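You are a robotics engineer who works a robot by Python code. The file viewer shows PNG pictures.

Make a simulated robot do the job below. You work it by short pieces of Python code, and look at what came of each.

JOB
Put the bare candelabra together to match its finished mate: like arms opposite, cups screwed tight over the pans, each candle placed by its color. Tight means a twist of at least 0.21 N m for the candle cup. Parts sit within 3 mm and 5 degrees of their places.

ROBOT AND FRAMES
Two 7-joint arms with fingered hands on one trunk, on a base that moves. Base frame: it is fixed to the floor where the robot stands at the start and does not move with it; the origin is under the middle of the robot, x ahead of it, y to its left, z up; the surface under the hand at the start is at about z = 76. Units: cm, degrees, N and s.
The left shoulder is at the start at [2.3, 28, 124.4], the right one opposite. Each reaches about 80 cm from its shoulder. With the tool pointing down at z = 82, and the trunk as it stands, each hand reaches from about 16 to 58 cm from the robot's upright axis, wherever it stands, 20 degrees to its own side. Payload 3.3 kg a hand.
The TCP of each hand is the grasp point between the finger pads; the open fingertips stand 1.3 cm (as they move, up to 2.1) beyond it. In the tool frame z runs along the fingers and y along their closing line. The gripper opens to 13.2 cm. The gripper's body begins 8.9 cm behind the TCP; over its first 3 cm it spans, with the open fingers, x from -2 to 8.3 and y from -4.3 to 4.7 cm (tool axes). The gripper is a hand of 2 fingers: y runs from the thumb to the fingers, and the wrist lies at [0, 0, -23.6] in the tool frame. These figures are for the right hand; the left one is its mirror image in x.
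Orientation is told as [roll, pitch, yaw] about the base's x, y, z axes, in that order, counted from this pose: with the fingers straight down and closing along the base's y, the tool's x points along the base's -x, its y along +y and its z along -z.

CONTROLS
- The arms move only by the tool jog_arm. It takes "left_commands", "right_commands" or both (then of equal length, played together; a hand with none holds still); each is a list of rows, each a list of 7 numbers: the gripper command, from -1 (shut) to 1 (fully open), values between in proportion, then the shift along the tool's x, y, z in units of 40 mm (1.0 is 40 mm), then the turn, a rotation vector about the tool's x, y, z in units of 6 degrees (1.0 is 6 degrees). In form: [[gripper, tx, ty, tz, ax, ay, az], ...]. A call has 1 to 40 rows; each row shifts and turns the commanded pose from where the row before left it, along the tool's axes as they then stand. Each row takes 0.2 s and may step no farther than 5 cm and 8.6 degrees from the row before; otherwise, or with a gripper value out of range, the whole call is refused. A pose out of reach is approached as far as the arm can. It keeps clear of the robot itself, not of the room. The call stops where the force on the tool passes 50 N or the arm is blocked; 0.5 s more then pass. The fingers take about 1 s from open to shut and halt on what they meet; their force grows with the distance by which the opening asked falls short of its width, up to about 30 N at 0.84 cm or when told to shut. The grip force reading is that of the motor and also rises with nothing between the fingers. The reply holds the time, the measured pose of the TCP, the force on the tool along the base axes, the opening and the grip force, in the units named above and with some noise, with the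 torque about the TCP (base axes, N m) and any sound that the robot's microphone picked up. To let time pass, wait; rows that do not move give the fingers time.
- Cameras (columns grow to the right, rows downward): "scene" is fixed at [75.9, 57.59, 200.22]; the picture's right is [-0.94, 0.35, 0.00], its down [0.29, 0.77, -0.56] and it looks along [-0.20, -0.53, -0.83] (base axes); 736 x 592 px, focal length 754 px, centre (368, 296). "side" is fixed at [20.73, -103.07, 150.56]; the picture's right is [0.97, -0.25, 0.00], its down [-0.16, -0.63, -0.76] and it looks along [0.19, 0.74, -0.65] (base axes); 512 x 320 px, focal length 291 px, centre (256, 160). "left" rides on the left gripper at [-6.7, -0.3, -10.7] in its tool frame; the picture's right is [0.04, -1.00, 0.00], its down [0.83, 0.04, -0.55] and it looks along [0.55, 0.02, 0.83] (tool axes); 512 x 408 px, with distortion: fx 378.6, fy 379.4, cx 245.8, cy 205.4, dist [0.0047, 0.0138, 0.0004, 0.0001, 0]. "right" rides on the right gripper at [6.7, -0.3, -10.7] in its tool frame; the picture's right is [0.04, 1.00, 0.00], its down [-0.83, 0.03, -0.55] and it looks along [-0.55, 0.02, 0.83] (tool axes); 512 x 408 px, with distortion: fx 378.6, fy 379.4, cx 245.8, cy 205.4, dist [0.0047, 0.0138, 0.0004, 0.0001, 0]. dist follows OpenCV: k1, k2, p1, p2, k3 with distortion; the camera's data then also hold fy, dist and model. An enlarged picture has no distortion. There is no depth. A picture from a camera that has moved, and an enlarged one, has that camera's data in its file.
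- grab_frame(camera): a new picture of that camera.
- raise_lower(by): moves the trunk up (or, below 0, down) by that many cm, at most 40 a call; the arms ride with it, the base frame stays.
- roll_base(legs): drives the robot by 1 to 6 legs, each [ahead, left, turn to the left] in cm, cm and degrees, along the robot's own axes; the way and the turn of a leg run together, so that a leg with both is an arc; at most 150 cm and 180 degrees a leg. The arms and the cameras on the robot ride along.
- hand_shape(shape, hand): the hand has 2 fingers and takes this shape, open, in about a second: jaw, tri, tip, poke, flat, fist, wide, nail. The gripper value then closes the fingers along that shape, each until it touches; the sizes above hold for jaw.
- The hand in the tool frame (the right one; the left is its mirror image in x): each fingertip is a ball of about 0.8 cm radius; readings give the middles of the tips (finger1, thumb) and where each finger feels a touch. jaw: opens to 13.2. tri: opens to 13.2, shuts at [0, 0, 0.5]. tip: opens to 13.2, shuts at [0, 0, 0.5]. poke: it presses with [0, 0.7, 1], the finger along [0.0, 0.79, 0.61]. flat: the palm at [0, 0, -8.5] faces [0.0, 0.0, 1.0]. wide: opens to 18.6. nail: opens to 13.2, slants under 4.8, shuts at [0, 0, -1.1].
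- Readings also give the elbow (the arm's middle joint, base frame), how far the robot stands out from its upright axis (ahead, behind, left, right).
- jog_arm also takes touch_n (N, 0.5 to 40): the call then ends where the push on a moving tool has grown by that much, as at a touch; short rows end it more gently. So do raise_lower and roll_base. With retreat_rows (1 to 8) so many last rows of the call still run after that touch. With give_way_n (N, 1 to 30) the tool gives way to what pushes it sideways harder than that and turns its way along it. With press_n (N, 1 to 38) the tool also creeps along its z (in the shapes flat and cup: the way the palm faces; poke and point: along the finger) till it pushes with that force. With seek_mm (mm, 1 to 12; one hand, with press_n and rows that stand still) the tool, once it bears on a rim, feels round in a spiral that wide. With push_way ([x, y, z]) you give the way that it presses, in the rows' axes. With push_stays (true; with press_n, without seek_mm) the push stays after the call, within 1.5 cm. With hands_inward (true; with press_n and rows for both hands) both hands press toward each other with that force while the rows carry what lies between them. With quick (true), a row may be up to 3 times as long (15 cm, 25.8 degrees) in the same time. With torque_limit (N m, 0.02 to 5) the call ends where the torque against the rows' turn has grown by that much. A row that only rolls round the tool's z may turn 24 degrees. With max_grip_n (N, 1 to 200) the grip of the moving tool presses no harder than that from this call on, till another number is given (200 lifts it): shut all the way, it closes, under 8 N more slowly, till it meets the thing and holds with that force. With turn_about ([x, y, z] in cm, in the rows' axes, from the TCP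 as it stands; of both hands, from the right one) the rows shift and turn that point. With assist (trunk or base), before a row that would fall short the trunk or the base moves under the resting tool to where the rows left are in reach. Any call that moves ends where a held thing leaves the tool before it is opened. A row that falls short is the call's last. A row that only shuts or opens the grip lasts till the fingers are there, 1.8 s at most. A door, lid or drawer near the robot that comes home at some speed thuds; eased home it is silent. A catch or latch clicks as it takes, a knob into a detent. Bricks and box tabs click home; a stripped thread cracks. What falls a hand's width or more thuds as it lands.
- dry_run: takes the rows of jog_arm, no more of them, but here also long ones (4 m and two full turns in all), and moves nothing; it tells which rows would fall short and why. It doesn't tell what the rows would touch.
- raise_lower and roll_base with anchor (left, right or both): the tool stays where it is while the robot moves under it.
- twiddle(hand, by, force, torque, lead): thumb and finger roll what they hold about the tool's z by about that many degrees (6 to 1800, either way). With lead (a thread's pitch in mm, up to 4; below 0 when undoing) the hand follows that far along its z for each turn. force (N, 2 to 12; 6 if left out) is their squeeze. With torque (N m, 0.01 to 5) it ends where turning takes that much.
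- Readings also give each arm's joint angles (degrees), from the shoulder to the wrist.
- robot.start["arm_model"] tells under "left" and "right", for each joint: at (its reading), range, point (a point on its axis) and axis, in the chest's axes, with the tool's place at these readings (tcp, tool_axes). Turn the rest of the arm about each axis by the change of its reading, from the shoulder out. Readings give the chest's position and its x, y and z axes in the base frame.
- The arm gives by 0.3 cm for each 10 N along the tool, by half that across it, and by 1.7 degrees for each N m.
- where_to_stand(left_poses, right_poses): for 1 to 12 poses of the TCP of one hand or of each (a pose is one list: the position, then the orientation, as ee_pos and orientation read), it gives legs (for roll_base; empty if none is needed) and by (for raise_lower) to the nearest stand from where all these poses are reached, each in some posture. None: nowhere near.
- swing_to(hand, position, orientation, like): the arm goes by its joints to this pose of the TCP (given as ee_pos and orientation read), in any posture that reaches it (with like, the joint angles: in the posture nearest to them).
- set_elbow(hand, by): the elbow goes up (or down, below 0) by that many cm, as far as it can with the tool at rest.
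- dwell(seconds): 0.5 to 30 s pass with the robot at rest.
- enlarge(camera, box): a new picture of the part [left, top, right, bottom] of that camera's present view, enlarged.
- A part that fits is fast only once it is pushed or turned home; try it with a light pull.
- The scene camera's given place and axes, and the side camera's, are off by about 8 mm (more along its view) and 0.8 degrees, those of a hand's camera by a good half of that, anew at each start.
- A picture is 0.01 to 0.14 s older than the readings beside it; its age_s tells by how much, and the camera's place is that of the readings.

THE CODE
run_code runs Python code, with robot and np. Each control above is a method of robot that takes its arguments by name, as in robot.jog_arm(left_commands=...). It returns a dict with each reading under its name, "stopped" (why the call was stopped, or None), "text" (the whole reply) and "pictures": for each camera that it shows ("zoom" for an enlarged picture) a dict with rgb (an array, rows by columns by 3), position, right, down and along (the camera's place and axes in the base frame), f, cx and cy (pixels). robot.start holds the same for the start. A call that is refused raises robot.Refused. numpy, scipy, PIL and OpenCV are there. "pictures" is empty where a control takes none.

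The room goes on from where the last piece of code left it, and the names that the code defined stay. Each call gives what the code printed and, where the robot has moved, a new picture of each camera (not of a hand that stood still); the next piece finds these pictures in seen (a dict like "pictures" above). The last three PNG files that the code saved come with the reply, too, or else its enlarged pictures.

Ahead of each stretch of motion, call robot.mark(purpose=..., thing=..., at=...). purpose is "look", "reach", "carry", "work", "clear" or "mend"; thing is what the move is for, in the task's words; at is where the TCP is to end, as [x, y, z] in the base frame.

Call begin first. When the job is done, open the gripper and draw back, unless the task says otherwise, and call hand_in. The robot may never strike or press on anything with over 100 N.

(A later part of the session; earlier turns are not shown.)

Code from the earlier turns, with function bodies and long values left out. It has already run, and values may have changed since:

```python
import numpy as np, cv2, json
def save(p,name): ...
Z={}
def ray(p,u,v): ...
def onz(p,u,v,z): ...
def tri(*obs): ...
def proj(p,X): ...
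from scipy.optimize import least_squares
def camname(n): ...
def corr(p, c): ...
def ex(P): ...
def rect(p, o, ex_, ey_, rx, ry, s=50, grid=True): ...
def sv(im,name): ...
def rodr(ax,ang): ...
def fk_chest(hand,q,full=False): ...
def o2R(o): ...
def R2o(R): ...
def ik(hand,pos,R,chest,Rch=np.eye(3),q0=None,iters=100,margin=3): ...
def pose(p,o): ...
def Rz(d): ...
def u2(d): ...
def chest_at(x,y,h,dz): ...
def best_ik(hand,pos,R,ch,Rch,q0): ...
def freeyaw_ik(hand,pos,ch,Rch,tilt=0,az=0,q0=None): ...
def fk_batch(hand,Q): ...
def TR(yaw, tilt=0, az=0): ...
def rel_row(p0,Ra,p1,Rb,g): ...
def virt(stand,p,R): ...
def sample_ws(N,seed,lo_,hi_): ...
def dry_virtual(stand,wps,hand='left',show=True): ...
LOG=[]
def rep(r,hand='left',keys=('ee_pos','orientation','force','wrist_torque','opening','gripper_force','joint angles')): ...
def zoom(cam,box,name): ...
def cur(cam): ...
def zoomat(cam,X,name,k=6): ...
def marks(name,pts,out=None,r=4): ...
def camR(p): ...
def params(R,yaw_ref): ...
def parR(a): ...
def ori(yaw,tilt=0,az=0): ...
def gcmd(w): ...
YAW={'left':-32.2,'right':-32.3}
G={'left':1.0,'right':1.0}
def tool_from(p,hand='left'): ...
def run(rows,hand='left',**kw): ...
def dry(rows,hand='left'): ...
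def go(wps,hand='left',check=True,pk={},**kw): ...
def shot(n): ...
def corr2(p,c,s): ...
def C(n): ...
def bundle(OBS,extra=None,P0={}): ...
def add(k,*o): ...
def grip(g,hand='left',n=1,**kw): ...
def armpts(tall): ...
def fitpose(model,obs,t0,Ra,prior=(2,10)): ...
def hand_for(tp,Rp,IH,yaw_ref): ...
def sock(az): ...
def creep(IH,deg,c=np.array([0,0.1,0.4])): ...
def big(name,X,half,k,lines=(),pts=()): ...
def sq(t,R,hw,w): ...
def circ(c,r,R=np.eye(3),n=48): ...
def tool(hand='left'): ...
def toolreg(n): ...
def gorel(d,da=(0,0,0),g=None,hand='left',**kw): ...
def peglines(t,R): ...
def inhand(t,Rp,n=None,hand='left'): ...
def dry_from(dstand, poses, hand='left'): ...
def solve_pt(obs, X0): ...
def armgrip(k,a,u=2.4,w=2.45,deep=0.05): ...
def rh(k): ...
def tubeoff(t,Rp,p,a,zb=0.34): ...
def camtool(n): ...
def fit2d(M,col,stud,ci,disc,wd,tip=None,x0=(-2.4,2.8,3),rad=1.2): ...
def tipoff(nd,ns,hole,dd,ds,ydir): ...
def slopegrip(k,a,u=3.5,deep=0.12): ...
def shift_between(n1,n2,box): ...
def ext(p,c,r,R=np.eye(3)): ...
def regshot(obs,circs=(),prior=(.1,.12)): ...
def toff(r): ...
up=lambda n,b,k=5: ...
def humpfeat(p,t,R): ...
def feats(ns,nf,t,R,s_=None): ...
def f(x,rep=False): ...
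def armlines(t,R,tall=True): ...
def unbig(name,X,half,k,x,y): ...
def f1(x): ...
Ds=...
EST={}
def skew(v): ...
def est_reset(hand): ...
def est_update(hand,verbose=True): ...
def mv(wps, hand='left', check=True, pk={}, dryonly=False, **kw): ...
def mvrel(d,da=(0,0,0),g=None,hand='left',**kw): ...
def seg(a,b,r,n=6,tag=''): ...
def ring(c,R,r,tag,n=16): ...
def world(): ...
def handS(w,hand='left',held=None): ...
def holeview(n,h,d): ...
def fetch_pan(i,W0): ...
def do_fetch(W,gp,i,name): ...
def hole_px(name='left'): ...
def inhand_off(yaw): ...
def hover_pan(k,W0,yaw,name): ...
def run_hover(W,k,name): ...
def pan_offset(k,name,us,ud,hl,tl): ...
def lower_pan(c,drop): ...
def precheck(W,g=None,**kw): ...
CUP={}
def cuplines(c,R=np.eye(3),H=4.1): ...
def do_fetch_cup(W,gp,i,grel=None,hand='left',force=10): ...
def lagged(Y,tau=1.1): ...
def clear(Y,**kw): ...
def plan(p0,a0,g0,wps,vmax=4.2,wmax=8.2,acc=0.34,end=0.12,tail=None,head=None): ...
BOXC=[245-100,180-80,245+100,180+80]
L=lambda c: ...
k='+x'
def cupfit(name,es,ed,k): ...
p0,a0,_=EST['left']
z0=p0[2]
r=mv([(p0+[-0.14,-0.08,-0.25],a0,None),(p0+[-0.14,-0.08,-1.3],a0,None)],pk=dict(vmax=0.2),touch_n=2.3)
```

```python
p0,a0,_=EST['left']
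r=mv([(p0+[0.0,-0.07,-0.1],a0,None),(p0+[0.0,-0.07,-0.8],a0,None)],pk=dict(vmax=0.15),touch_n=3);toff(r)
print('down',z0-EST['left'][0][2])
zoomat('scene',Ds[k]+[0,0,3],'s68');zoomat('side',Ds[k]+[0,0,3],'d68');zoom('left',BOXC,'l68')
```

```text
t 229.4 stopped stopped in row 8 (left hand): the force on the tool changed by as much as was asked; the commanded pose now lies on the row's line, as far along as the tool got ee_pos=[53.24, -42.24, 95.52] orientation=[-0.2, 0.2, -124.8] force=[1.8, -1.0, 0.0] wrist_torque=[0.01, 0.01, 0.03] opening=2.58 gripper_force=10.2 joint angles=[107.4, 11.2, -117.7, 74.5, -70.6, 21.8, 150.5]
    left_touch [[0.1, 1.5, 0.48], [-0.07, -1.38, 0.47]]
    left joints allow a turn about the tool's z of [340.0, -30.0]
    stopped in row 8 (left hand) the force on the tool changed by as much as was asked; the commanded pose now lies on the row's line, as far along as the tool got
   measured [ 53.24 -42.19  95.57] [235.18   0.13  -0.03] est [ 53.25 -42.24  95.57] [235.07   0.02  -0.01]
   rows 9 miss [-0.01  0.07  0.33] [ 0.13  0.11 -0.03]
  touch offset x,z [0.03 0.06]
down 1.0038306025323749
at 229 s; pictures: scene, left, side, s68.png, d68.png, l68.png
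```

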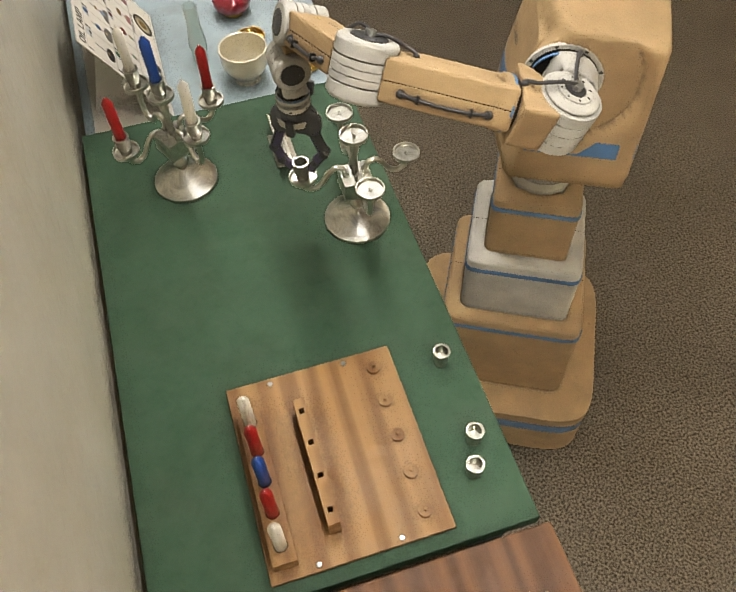

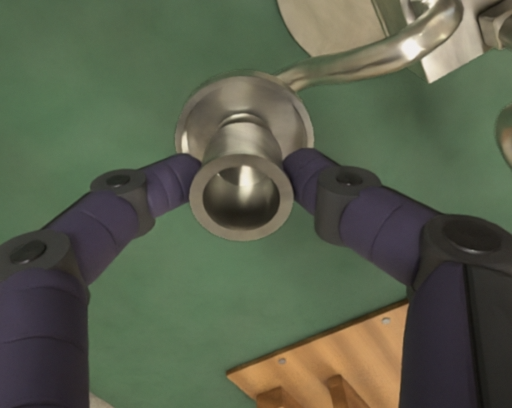

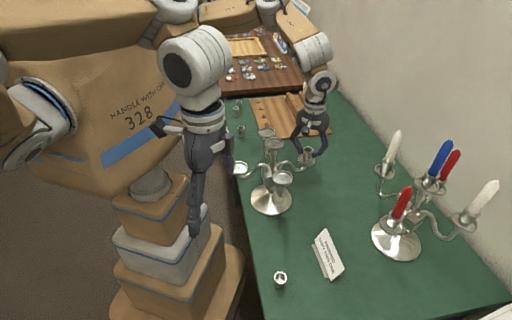

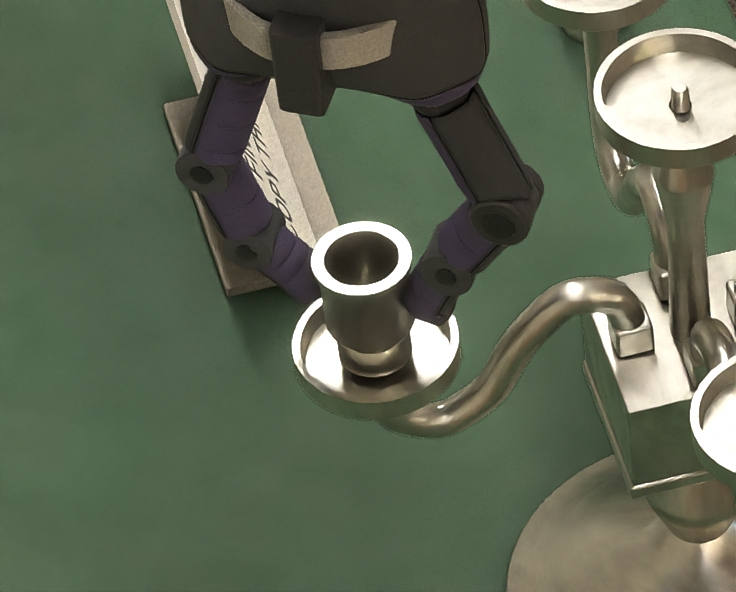

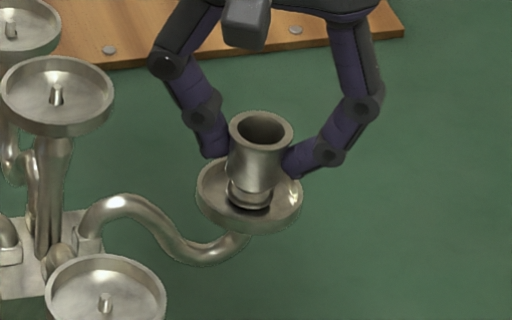

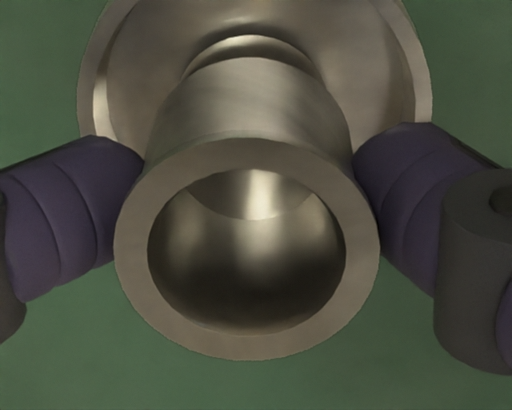

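```python
def turn_rows(deg,g,vmax=24.,first=None):
    n=1
    while True:
        w=np.minimum(1,np.minimum(np.arange(n)+1,n-np.arange(n))/2.6)
        if w.sum()*vmax>=abs(deg): break
        n+=1
    st=w/w.sum()*deg
    return [[float(g),0,0,0,0,0,float(s/6)] for s in st]
def turn(deg,hand='left',g=None,vmax=24.,pre=None,**kw):
    # deg>0: clockwise from above
    g=G[hand] if g is None else g
    p0,a0,Pc=EST[hand];rows=turn_rows(deg,g,vmax);d=np.zeros(3)
    if pre is not None:
        d=np.asarray(pre,float);t=parR(a0).T@d/4;rows=[[g,float(t[0]),float(t[1]),float(t[2]),0,0,0]]+rows
    j0=LOG[-1][hand+'_joint angles'][6]
    r=run(rows,hand,**kw);j1=r[hand+'_joint angles'][6]
    a1=a0.copy();a1[0]=a0[0]+(j1-j0 if r['stopped'] else -deg)*(1 if not r['stopped'] else JS[hand])
    Q=np.diag([.02**2,.02**2,(.3 if 'press_n' in kw else .02)**2,1e-8,1e-8,np.radians(3 if r['stopped'] else .1)**2])
    EST[hand]=[p0+d,a1,Pc+Q];est_update(hand)
    return r
JS={'left':1,'right':1}
robot.mark(purpose="work",thing="screw the candle cup on",at=[float(x) for x in Ds[k]+[0,0,3.45]])
r=turn(315,pre=[0.06,-0.03,0],press_n=2.5,torque_limit=0.12);toff(r)
zoomat('scene',Ds[k]+[0,0,3],'s69');zoomat('side',Ds[k]+[0,0,3],'d69');zoom('left',BOXC,'l69')
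```

```text
t 233.0 stopped None ee_pos=[53.3, -42.34, 95.55] orientation=[0.1, 0.1, -80.0] force=[2.4, -0.8, 2.7] wrist_torque=[0.03, -0.02, 0.03] opening=2.57 gripper_force=10.1 joint angles=[120.5, 2.2, -147.5, 82.8, -36.5, 35.3, -145.2]
    left_touch [[-0.07, 1.65, 0.59], [-0.1, -1.45, 0.36]]
    left joints allow a turn about the tool's z of [20.0, -340.0]
   measured [ 53.31 -42.27  95.52] [-79.96   0.09  -0.14] est [ 53.31 -42.27  95.52] [-79.94   0.03  -0.02]
  touch offset x,z [-0.07  0.06]
at 233 s; pictures: scene, left, side, s69.png, d69.png, l69.png
```

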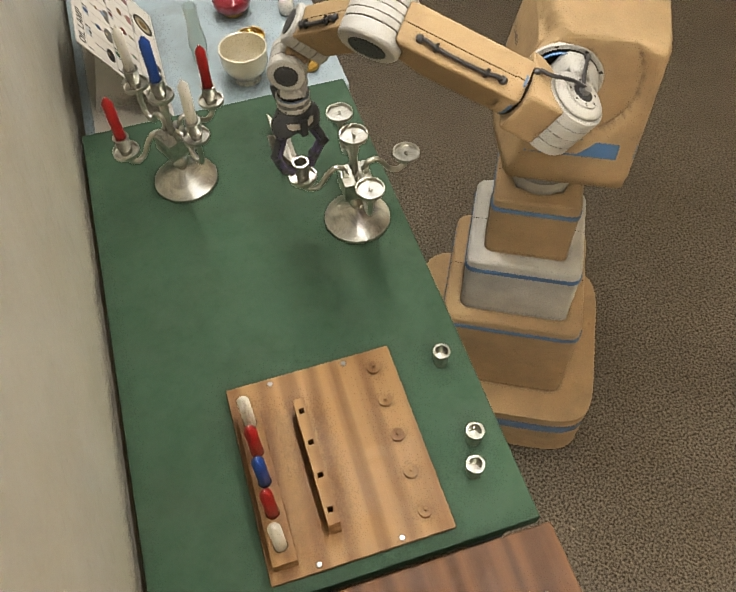

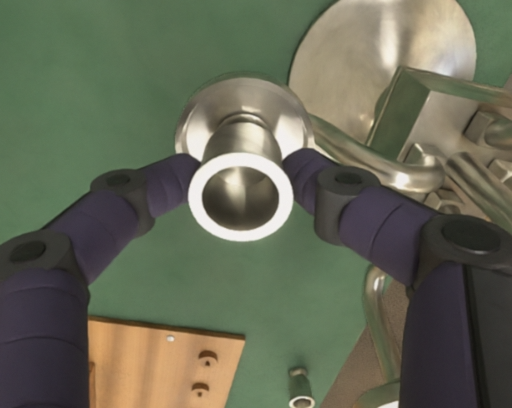

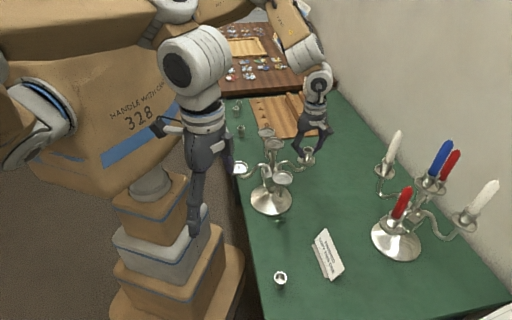

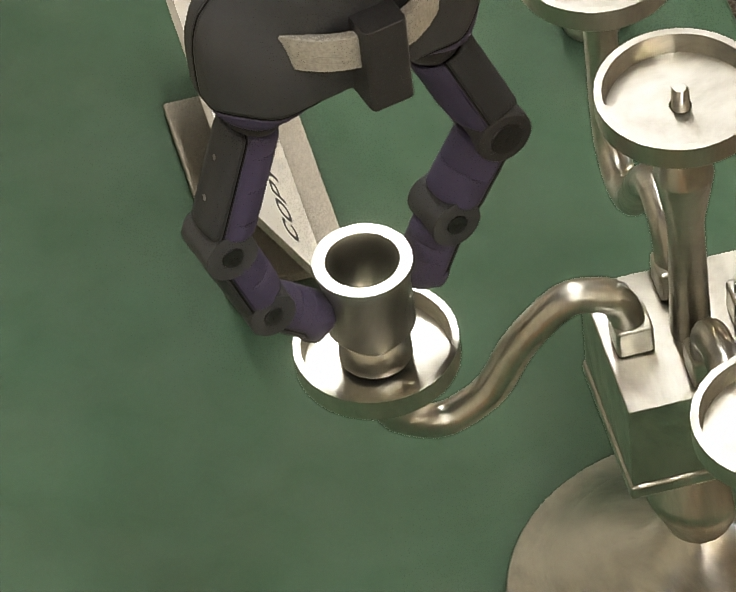

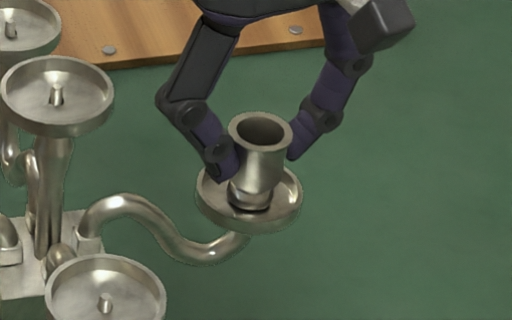

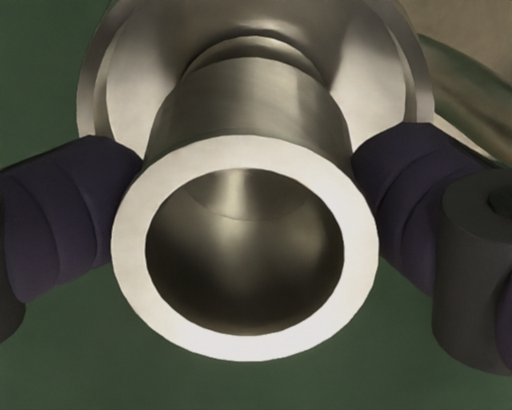

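```python
gR=gcmd(4.3)
def regrip(back,hand='left',shift=(0,0,0),force=10):
    p0,a0,Pc=EST[hand];d=np.asarray(shift,float)
    rows=[[gR,0,0,0,0,0,0]]
    tr=turn_rows(-back,gR)
    a1=a0.copy();a1[0]+=back
    if np.linalg.norm(d)>0:
        # the small shift rides on the last, short row
        last=tr[-1];k_=min(1,8/abs(last[6]*6));rest=last[6]*(1-k_);t=parR(a1-[abs(last[6]*6*k_),0,0]).T@d/4
        tr=tr[:-1]+([[gR,0,0,0,0,0,rest]] if abs(rest)>1e-6 else [])+[[gR,float(t[0]),float(t[1]),float(t[2]),0,0,last[6]*k_]]
    rows+=tr+[[-1,0,0,0,0,0,0]]
    r=run(rows,hand,max_grip_n=force)
    EST[hand]=[p0+d,a1,Pc+np.diag([.02**2]*3+[1e-8,1e-8,np.radians(.1)**2])];est_update(hand)
    return r
def rimz(k,name):
    zoomat('scene',Ds[k]+[0,0,3],'s'+name)
r=regrip(300,shift=[0.08,-0.02,0]);toff(r)
zoom('left',BOXC,'l70a')
if not r['stopped']:
    r=turn(300,press_n=2,torque_limit=0.12);toff(r)
zoomat('scene',Ds[k]+[0,0,3],'s70');zoom('left',BOXC,'l70')
```

```text
t 238.7 stopped None ee_pos=[53.32, -42.26, 95.37] orientation=[-0.3, 0.2, -140.2] force=[-1.8, 1.3, 0.8] wrist_torque=[-0.01, 0.0, -0.03] opening=2.54 gripper_force=10.0 joint angles=[105.6, 11.3, -115.0, 72.7, -73.3, 20.2, 133.2]
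    left_touch [[0.13, 1.58, 0.45], [-0.11, -1.41, 0.49]]
    left joints allow a turn about the tool's z of [320.0, -40.0]
   measured [ 53.28 -42.28  95.37] [219.75   0.27   0.1 ] est [ 53.36 -42.29  95.45] [220.01   0.05  -0.01]
  touch offset x,z [0.   0.04]
t 242.1 stopped None ee_pos=[53.38, -42.3, 95.13] orientation=[-0.1, 0.1, -79.9] force=[-0.2, -0.7, 1.0] wrist_torque=[-0.04, 0.07, 0.02] opening=2.49 gripper_force=9.7 joint angles=[120.1, 2.2, -147.5, 82.3, -36.5, 35.3, -145.4]
    left_touch [[-0.03, 1.65, 0.54], [-0.02, -1.3, 0.5]]
    left joints allow a turn about the tool's z of [20.0, -340.0]
   measured [ 53.35 -42.29  95.11] [-79.88   0.03   0.1 ] est [ 53.36 -42.29  95.15] [-79.97   0.05   0.  ]
  touch offset x,z [-0.01  0.05]
at 242 s; pictures: scene, side, l70a.png, s70.png, l70.png
```

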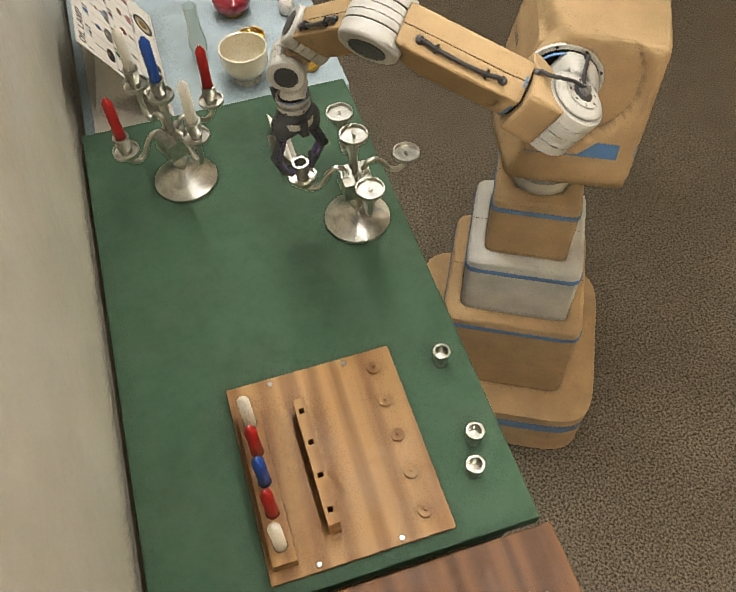

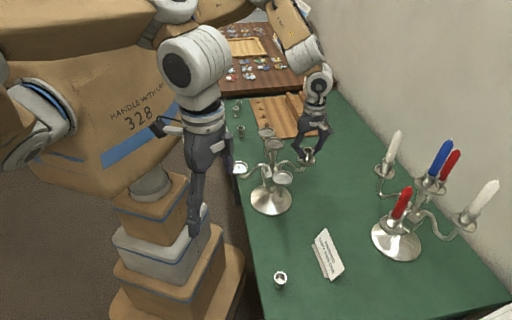

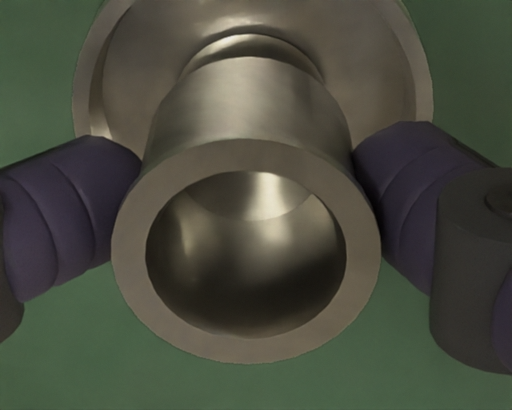

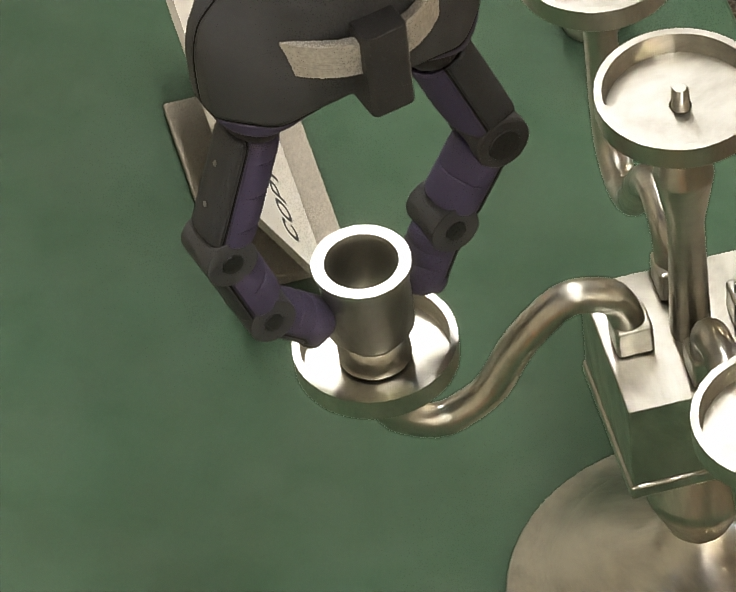

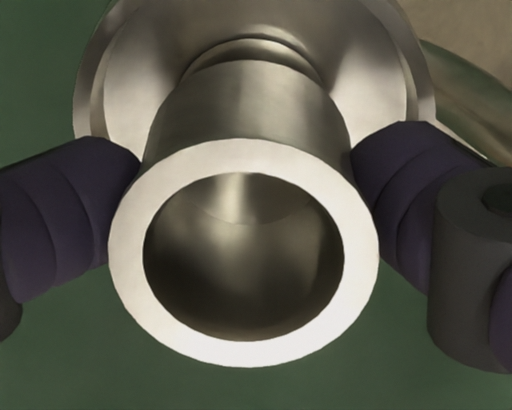

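```python
def rim_track(k,ref,name):
    zoomat('scene',Ds[k]+[0,0,3],name)
    u,v=proj(C(name),Ds[k]+[0,0,4.5]);A=cv2.cvtColor(np.asarray(Z[ref]['rgb']).astype(np.uint8),cv2.COLOR_RGB2GRAY);B=cv2.cvtColor(np.asarray(Z[name]['rgb']).astype(np.uint8),cv2.COLOR_RGB2GRAY)
    u,v=int(u),int(v);T=A[v-42:v+30,u-36:u+36];S=B[v-54:v+42,u-48:u+48]
    m=cv2.matchTemplate(cv2.resize(S,None,fx=4,fy=4,interpolation=cv2.INTER_CUBIC),cv2.resize(T,None,fx=4,fy=4,interpolation=cv2.INTER_CUBIC),cv2.TM_CCOEFF_NORMED);_,q,_,l=cv2.minMaxLoc(m)
    print('   rim shift px',l[0]/4-12,l[1]/4-12,round(q,2))
r=regrip(320,shift=[-0.02,0.03,0.05])
r=turn(288,torque_limit=0.12);toff(r);rim_track(k,'s69','s71')
if not r['stopped']:
    r=regrip(288)
    r=turn(288,torque_limit=0.12);toff(r);rim_track(k,'s69','s72')
zoom('left',BOXC,'l72')
```

```text
t 248.1 stopped None ee_pos=[53.38, -42.18, 95.08] orientation=[0.0, 0.2, -120.0] force=[-0.8, -0.1, -0.1] wrist_torque=[-0.01, 0.02, 0.04] opening=2.6 gripper_force=9.6 joint angles=[104.9, 11.6, -113.9, 72.7, -73.9, 19.0, 153.2]
    left_touch [[-0.13, 1.5, 0.51], [0.18, -1.41, 0.46]]
    left joints allow a turn about the tool's z of [340.0, -20.0]
   measured [ 53.33 -42.23  95.06] [240.03   0.19  -0.08] est [ 53.34 -42.26  95.13] [240.03   0.05  -0.01]
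t 252.0 stopped None ee_pos=[53.3, -42.3, 95.22] orientation=[0.1, 0.1, -47.9] force=[-1.6, 0.7, 0.3] wrist_torque=[-0.02, 0.02, 0.04] opening=2.56 gripper_force=10.0 joint angles=[111.6, 8.9, -128.1, 77.3, -60.1, 27.1, -126.8]
    left_touch [[-0.12, 1.46, 0.49], [0.09, -1.4, 0.49]]
    left joints allow a turn about the tool's z of [50.0, -310.0]
   measured [ 53.3  -42.29  95.19] [-47.84   0.13  -0.06] est [ 53.33 -42.26  95.15] [-47.95   0.06  -0.01]
  touch offset x,z [-0.01  0.03]
   rim shift px 1.75 0.5 0.98
t 257.5 stopped None ee_pos=[53.47, -42.09, 95.16] orientation=[-0.2, 0.1, -119.9] force=[-1.7, 0.1, 0.0] wrist_torque=[0.02, 0.0, -0.05] opening=2.66 gripper_force=10.2 joint angles=[104.9, 11.4, -115.0, 72.3, -73.0, 19.7, 153.2]
    left_touch [[0.07, 1.49, 0.57], [-0.06, -1.5, 0.49]]
    left joints allow a turn about the tool's z of [340.0, -20.0]
   measured [ 53.45 -42.19  95.18] [240.06   0.14   0.16] est [ 53.35 -42.25  95.16] [240.06   0.06   0.  ]
t 261.1 stopped stopped in row 14 (left hand): the torque grew by the amount asked; the commanded pose is now the measured one ee_pos=[53.58, -42.57, 95.46] orientation=[0.2, -0.5, -47.7] force=[2.8, -2.3, 0.5] wrist_torque=[0.02, -0.02, 0.11] opening=2.56 gripper_force=10.3 joint angles=[111.0, 9.4, -126.2, 76.7, -61.8, 25.8, -127.8]
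    left_touch [[0.08, 1.49, 0.35], [0.17, -1.27, 0.37]]
    left joints allow a turn about the tool's z of [50.0, -310.0]
    stopped in row 14 (left hand) the torque grew by the amount asked; the commanded pose is now the measured one
   measured [ 53.58 -42.49  95.36] [-47.68  -0.27  -0.54] est [ 53.4  -42.29  95.21] [-47.56   0.05  -0.04]
  touch offset x,z [ 0.09 -0.02]
   rim shift px 9.25 3.25 0.94
at 261 s; pictures: scene, left, side, s71.png, s72.png, l72.png
```

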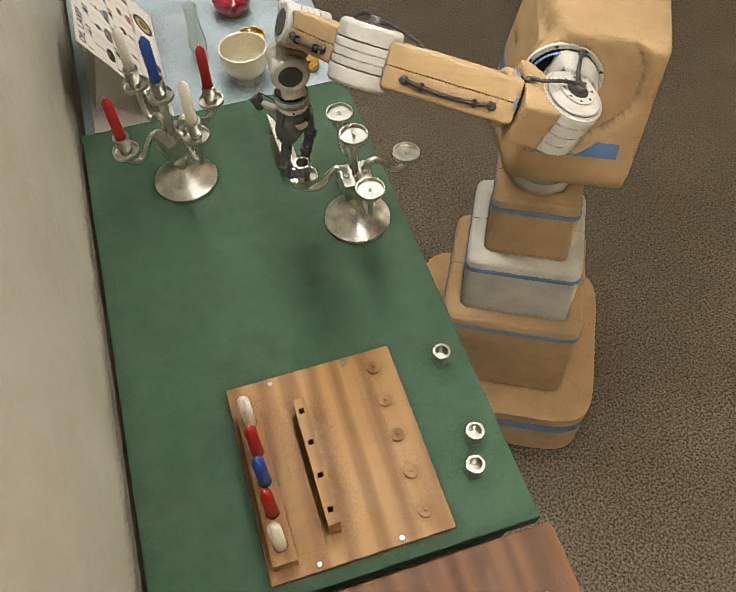

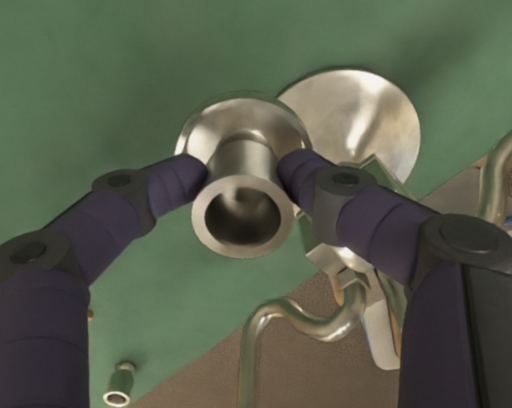

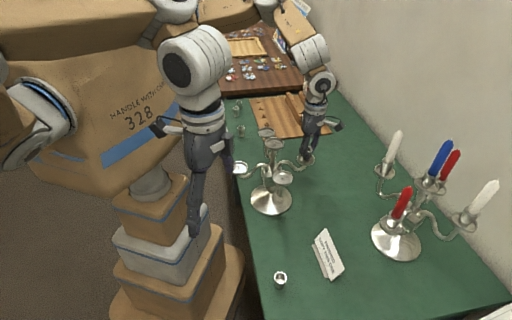

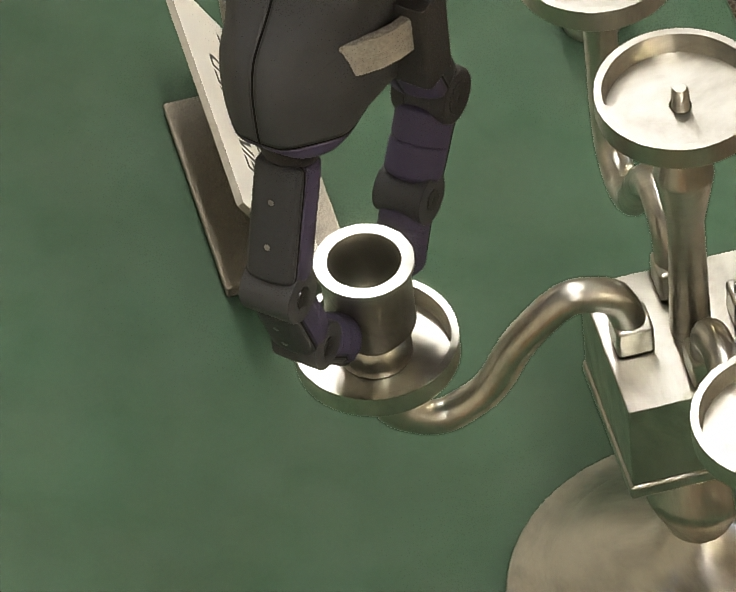

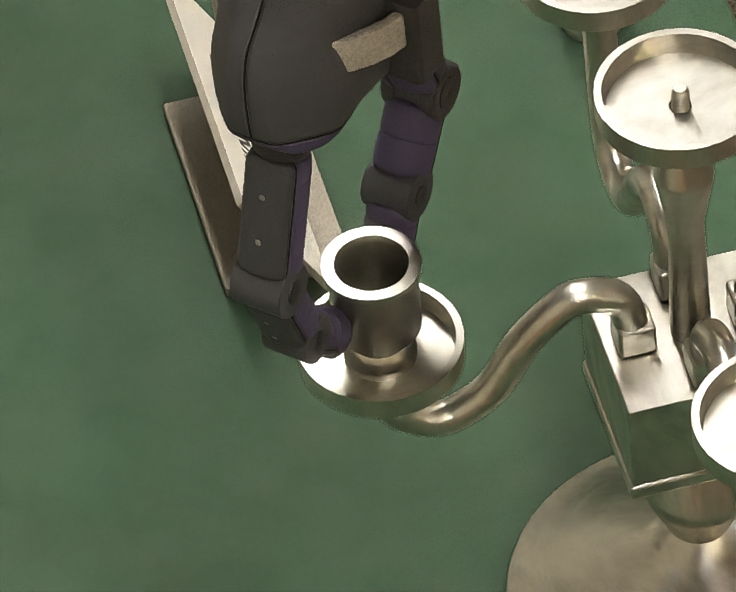

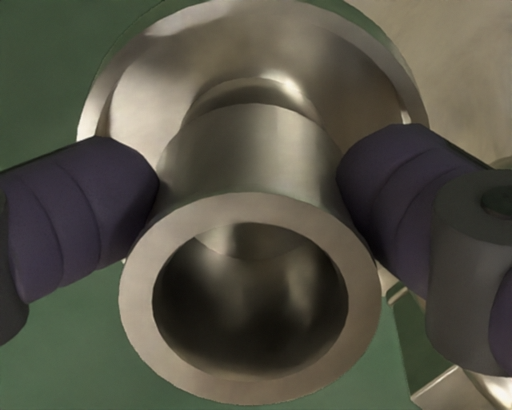

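```python
from scipy.ndimage import map_coordinates,gaussian_filter
from scipy.optimize import minimize
def edge_score(p,im,c,rads,dn=1.2):
    sc=0
    for r_ in rads:
        q=proj(p,np.array(circ(c,r_,n=120)[:-1]));t=np.roll(q,-1,0)-np.roll(q,1,0);nn=np.c_[t[:,1],-t[:,0]];nn/=np.linalg.norm(nn,axis=1)[:,None]
        a=q+dn*nn;b=q-dn*nn
        d=np.sqrt(sum((map_coordinates(im[...,j],[a[:,1],a[:,0]],order=1,mode='nearest')-map_coordinates(im[...,j],[b[:,1],b[:,0]],order=1,mode='nearest'))**2 for j in range(3)))
        sc+=np.sqrt(d+4).mean()
    return sc
def rimfit(names,c0,rads=(1.6,1.165),span=0.5,show=True):
    ps=[C(n) for n in names];raw=[np.asarray(Z[n]['rgb']).astype(float) for n in names]
    scale=[p['f']/np.linalg.norm(np.asarray(c0)-p['position']) for p in ps]
    best=np.array(c0,float)
    for it,sg in enumerate((0.08,0.035,0.012)):
        ims=[gaussian_filter(r_,(max(sg*s,0.6),)*2+(0,)) for r_,s in zip(raw,scale)]
        f=lambda c:-sum(edge_score(p,im,c,rads,max(1.0,sg*s)) for p,im,s in zip(ps,ims,scale))
        if it==0:
            g=np.linspace(-span,span,7);best=min((best+[a,b,c_] for a in g for b in g for c_ in g),key=f)
        best=minimize(f,best,method='Nelder-Mead',options=dict(xatol=1e-3,fatol=1e-4,initial_simplex=best+np.r_[np.zeros((1,3)),np.eye(3)*sg*1.5])).x
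    if show:
        Ls=[(circ(best,r_),(255,0,0)) for r_ in rads];ims=[]
        for n,s in zip(names,scale):
            kk=max(1,int(round(80/s)));ims.append(big(n,best,180//kk,kk,Ls))
        sv(np.hstack(ims),'o')
    return best
def intool(name,X,hand='left'):
    p,R=tool_from({**Z[name]} ,hand);return R.T@(np.asarray(X)-p)
r=grip(gR)
zoom('left',BOXC,'l73');zoomat('scene',Ds[k]+[0,0,3],'s73');zoomat('side',Ds[k]+[0,0,3],'d73')
cs=rimfit(['s73','d73'],Ds[k]+[0,0,4.4]);cl=rimfit(['l73'],cs,show=False);c65=rimfit(['l65'],CUP[1],show=False)
print('fixed',cs,cs-Ds[k],'hand',cl,'in tool',intool('l73',cl),'ref',intool('l65',c65));print(tool('left'))
```

```text
t 262.2 stopped None ee_pos=[53.54, -42.3, 95.28] orientation=[0.3, -0.4, -47.6] force=[0.4, 1.3, 0.8] wrist_torque=[0.01, 0.0, 0.02] opening=4.44 gripper_force=0.0 joint angles=[110.9, 9.4, -126.4, 76.6, -61.8, 26.0, -127.7]
    left_mean force [0.35, -0.63, -0.38]
    right_mean force [-0.18, 0.14, -0.07]
    left joints allow a turn about the tool's z of [50.0, -310.0]
fixed [ 53.4  -42.21  96.15] [ 0.04 -0.05  4.36] hand [ 53.41 -42.21  96.19] in tool [ 0.23  0.04 -0.98] ref [ 0.07  0.02 -0.97]
(array([ 53.55, -42.36,  95.25]), array([-47.59,  -0.14,  -0.5 ]))
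at 262 s; pictures: scene, left, side, s73.png, d73.png, o.png
```

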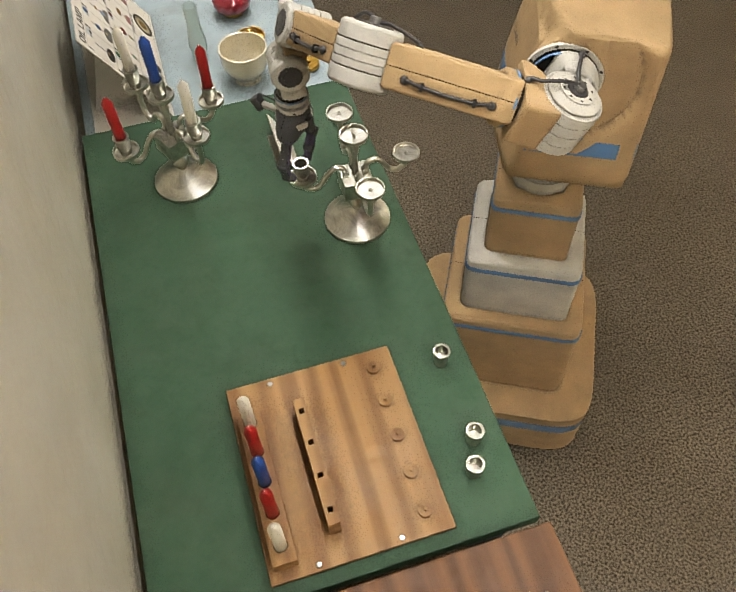

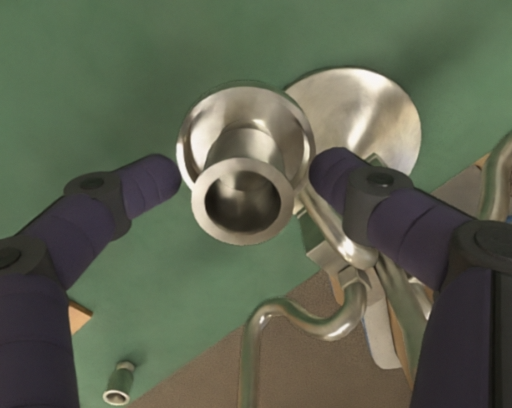

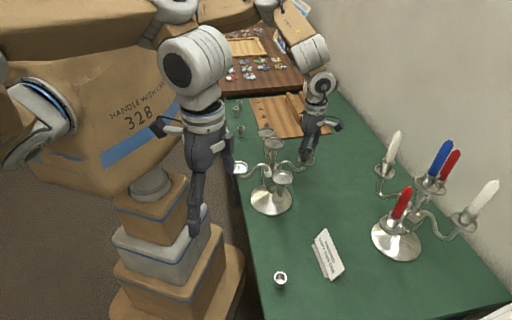

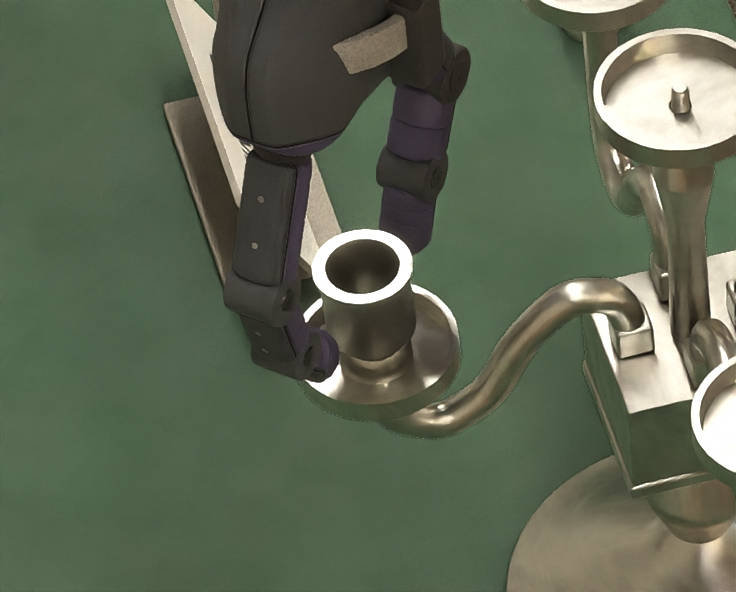

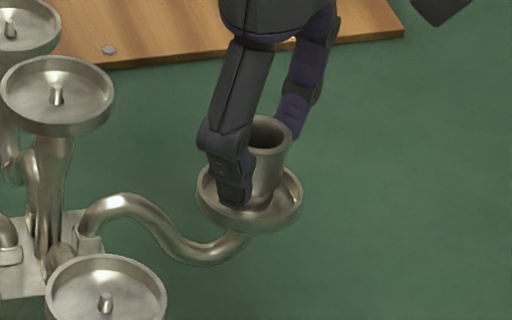

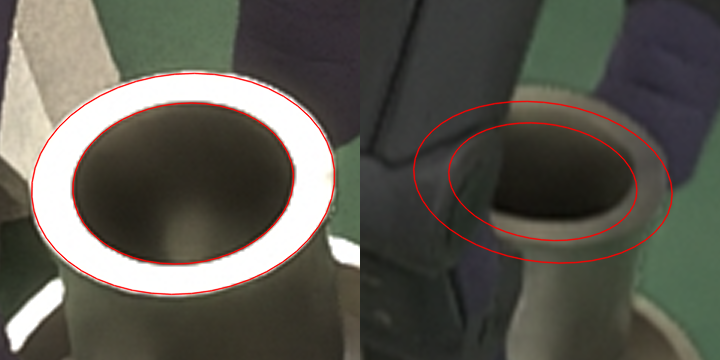

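```python
YAW['left']=-47.6;est_reset('left');p0,a0,_=EST['left']
REF=np.array([0.07,0.02,-0.97])
d=parR(a0)@(np.array([0.23,0.04,-0.98])-REF);print(d)
robot.mark(purpose="work",thing="tighten the candle cup",at=[float(x) for x in p0+d])
r=mv([(p0+d,ori(12),gcmd(4.0))])
zoom('left',BOXC,'l74');cl=rimfit(['l74'],Ds[k]+[0,0,4.45],show=False,span=0.3);e=intool('l74',cl)-REF;print('off',e)
if np.abs(e[:2]).max()>0.09: mvrel(parR(EST['left'][1])@(e*[1,1,0]),pk=dict(vmax=0.3))
r=grip(-1,max_grip_n=26);toff(r)
zoom('left',BOXC,'l75');cl=rimfit(['l75'],cl,show=False,span=0.3);print('off',intool('l75',cl)-REF)
```

```text
[-0.09  0.13  0.01]
t 265.5 stopped None ee_pos=[53.48, -42.35, 95.15] orientation=[-0.1, 0.0, 11.9] force=[0.7, -0.6, 0.6] wrist_torque=[-0.01, 0.0, 0.02] opening=4.06 gripper_force=0.2 joint angles=[106.3, 11.5, -116.5, 73.7, -71.4, 20.6, -73.7]
    left joints allow a turn about the tool's z of [110.0, -250.0]
   measured [ 53.49 -42.26  95.16] [11.91 -0.04 -0.12] est [ 53.48 -42.24  95.2 ] [11.96 -0.02 -0.06]
   rows 11 miss [ 0.04 -0.03 -0.1 ] [-0.09 -0.04 -0.12]
off [-0.18  0.04 -0.17]
t 266.6 stopped None ee_pos=[53.48, -42.2, 95.22] orientation=[0.0, -0.1, 12.4] force=[0.6, 0.3, 0.2] wrist_torque=[0.04, -0.02, 0.04] opening=4.06 gripper_force=0.0 joint angles=[106.2, 11.4, -116.6, 73.2, -71.5, 20.8, -73.7]
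    left joints allow a turn about the tool's z of [110.0, -250.0]
   measured [ 53.58 -42.16  95.18] [12.35  0.08 -0.1 ] est [ 53.62 -42.16  95.19] [12.09  0.01 -0.07]
   rows 3 miss [-0.07  0.   -0.01] [ 0.4   0.1  -0.04]
t 267.8 stopped None ee_pos=[53.49, -42.19, 95.18] orientation=[0.0, -0.1, 12.4] force=[0.6, 0.1, -0.1] wrist_torque=[0.01, 0.02, 0.0] opening=2.36 gripper_force=26.3 joint angles=[106.2, 11.4, -116.6, 73.2, -71.5, 20.8, -73.7]
    left_mean force [0.09, 0.15, 0.17]
    left_touch [[0.06, 1.69, 0.47], [-0.04, -1.27, 0.44]]
    right_mean force [0.03, 0.03, 0.01]
    left joints allow a turn about the tool's z of [110.0, -250.0]
  touch offset x,z [ 0.03 -0.04]
off [ 0.02  0.14 -0.23]
at 268 s; pictures: scene, left, side, l74.png, l75.png
```

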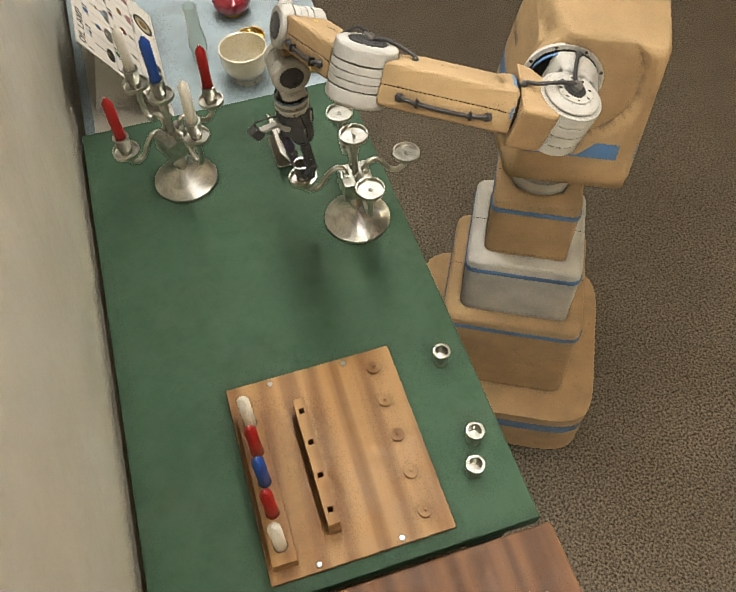

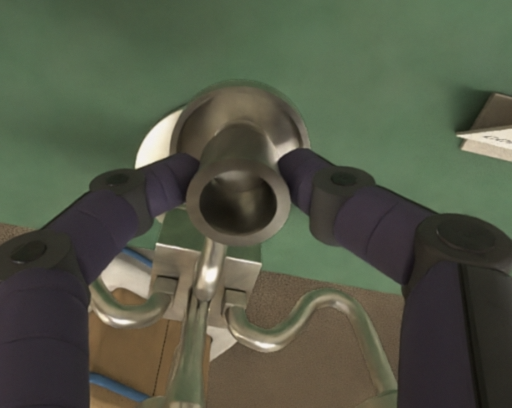

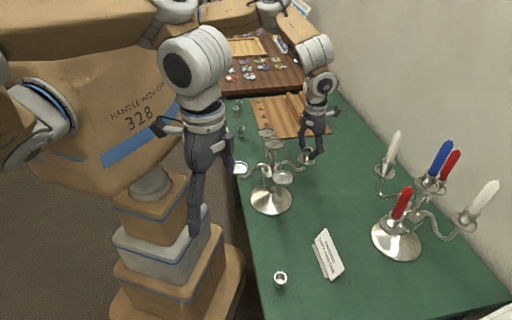

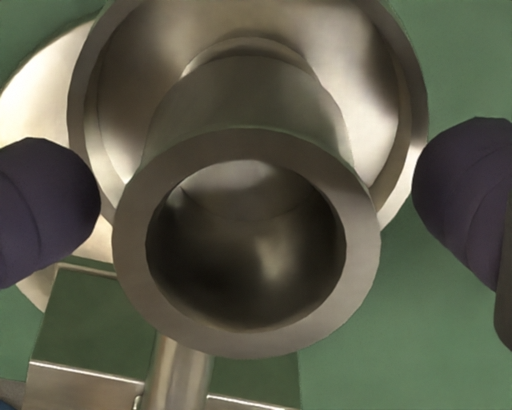

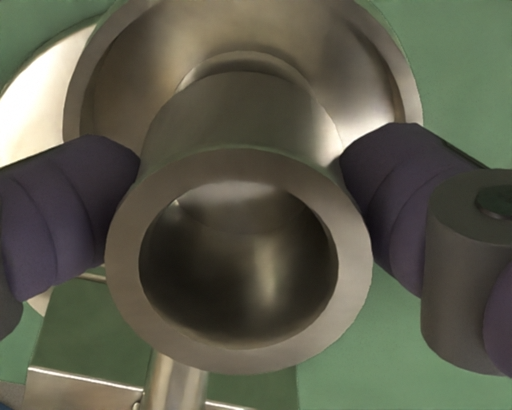

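```python
def tighten(deg=60,hand='left',lim=0.27,step=3.):
    p0,a0,Pc=EST[hand];rows=[[-1,0,0,0,0,0,step/6]]*int(deg/step)
    r=run(rows,hand,torque_limit=lim)
    YAW[hand]=a0[0]-deg/2;est_reset(hand);print('   turned',a0[0]-EST[hand][1][0],EST[hand][:2])
    return r
r=tighten();toff(r)
zoom('left',BOXC,'l76');cl=rimfit(['l76'],cl,show=False,span=0.3);print('off',intool('l76',cl)-REF)
zoomat('scene',Ds[k]+[0,0,3],'s76')
```

```text
t 270.8 stopped stopped in row 7 (left hand): the torque grew by the amount asked; the commanded pose is now the measured one ee_pos=[53.5, -42.24, 95.18] orientation=[0.0, 0.0, -6.1] force=[0.4, -1.9, -0.9] wrist_torque=[0.0, 0.0, 0.23] opening=2.36 gripper_force=26.2 joint angles=[107.8, 10.9, -119.9, 74.3, -68.4, 22.8, -90.5]
    left_touch [[0.01, 1.66, 0.5], [0.02, -1.3, 0.38]]
    left joints allow a turn about the tool's z of [90.0, -270.0]
    stopped in row 7 (left hand) the torque grew by the amount asked; the commanded pose is now the measured one
   turned 18.18336788534219 [array([ 53.56, -42.22,  95.16]), array([-6.09, -0.01, -0.09])]
  touch offset x,z [ 0.04 -0.05]
off [ 0.07  0.11 -0.23]
at 271 s; pictures: scene, left, side, l76.png, s76.png
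```

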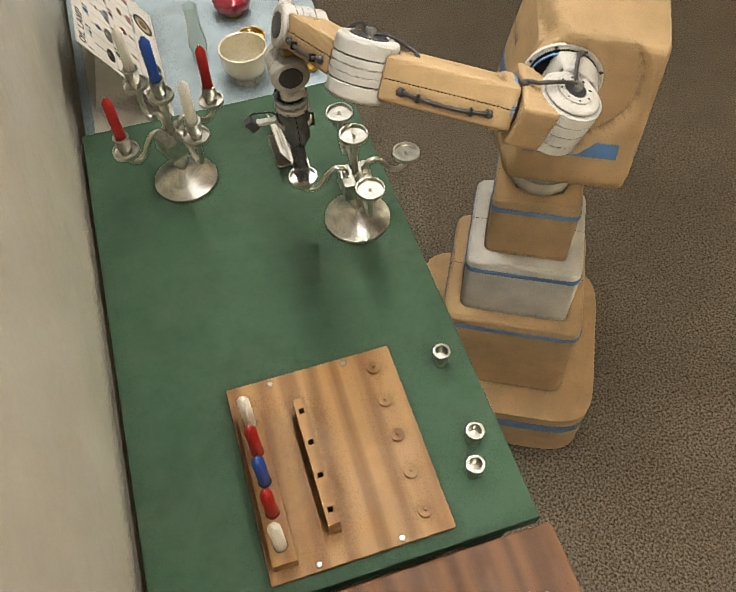

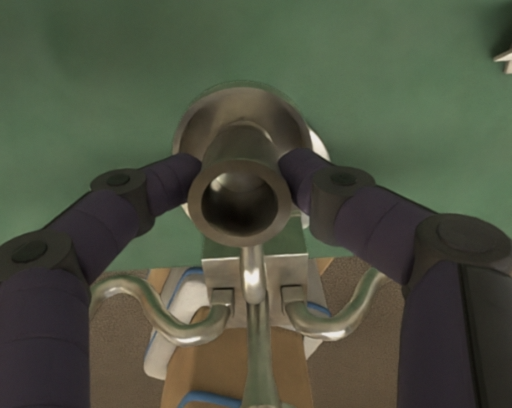

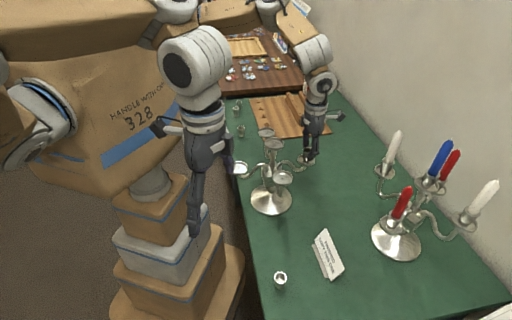

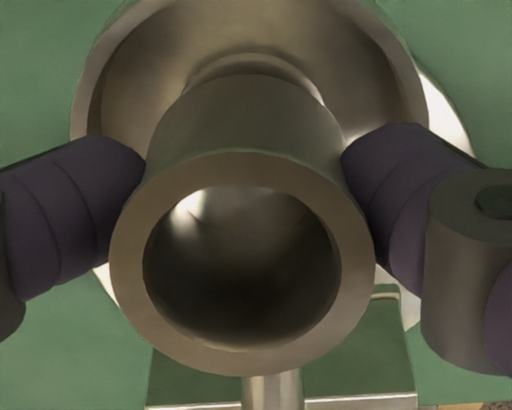

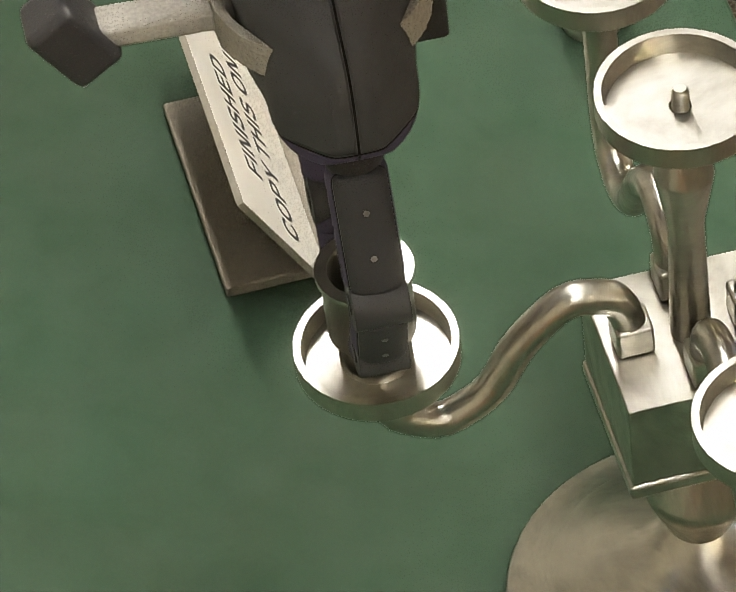

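```python
r=robot.grab_frame(camera='left');print([k_ for k_ in r if k_!='pictures'],r['text'][:300])
r=robot.dwell(seconds=0.5);print(r['text'][:900])
T=np.array([l['left_wrist_torque'] for l in LOG[-60:] if 'left_wrist_torque' in l and l.get('left_gripper_force',9)<1]);print(len(T),T.mean(0),T.std(0))
```

```text
['stopped', 'text', 'taken'] taken
t: 271.3
left_ee_pos: [53.5, -42.24, 95.18]
left_orientation: [0.0, 0.0, -6.1]
left_force: [0.7, -1.4, 1.1]
left_mean force: [0.85, -2.31, 0.4]
left_wrist_torque: [0.03, 0.02, 0.25]
left_opening: 2.36
left_gripper_force: 26.1
left_shape: jaw
left_fingertips: [[-0.06, 2.13, 0.6], [0.01, -1.75, 0.38]]
left_touch: [[-0.01, 1.6, 0.45], [-0.02, -1.27, 0.47]]
left_joint angles: [107.8, 10.9, -119.9, 74.3, -68.4, 22.8, -90.5]
left_elbow: [47.04, -23.05, 130.88]
right_ee_pos: [22.66, -69.53, 113.87]
right_orientation: [0.1, 0.2, -32.3]
right_force: [0.2, -0.2, -0.2]
right_mean force: [-0.04, -0.41, -0.36]
right_wrist_torque: [-0.02, -0.01, -0.01]
right_opening: 13.18
right_gripper_force: 0.0
right_shape: jaw
right_fingertips: [[-0.03, 7.38, 0.51], [-0.04, -7.41, 0.57]]
right_joint angles: [140.9, 25.5, -113.3, 108.1, -76.7, 42.1, 78.3]
right_elbow: [1.81, -75.92, 144.22]
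trunk travel left (down,
21 [ 0. -0. -0.] [0.03 0.02 0.02]
at 271 s; pictures: scene, side
```

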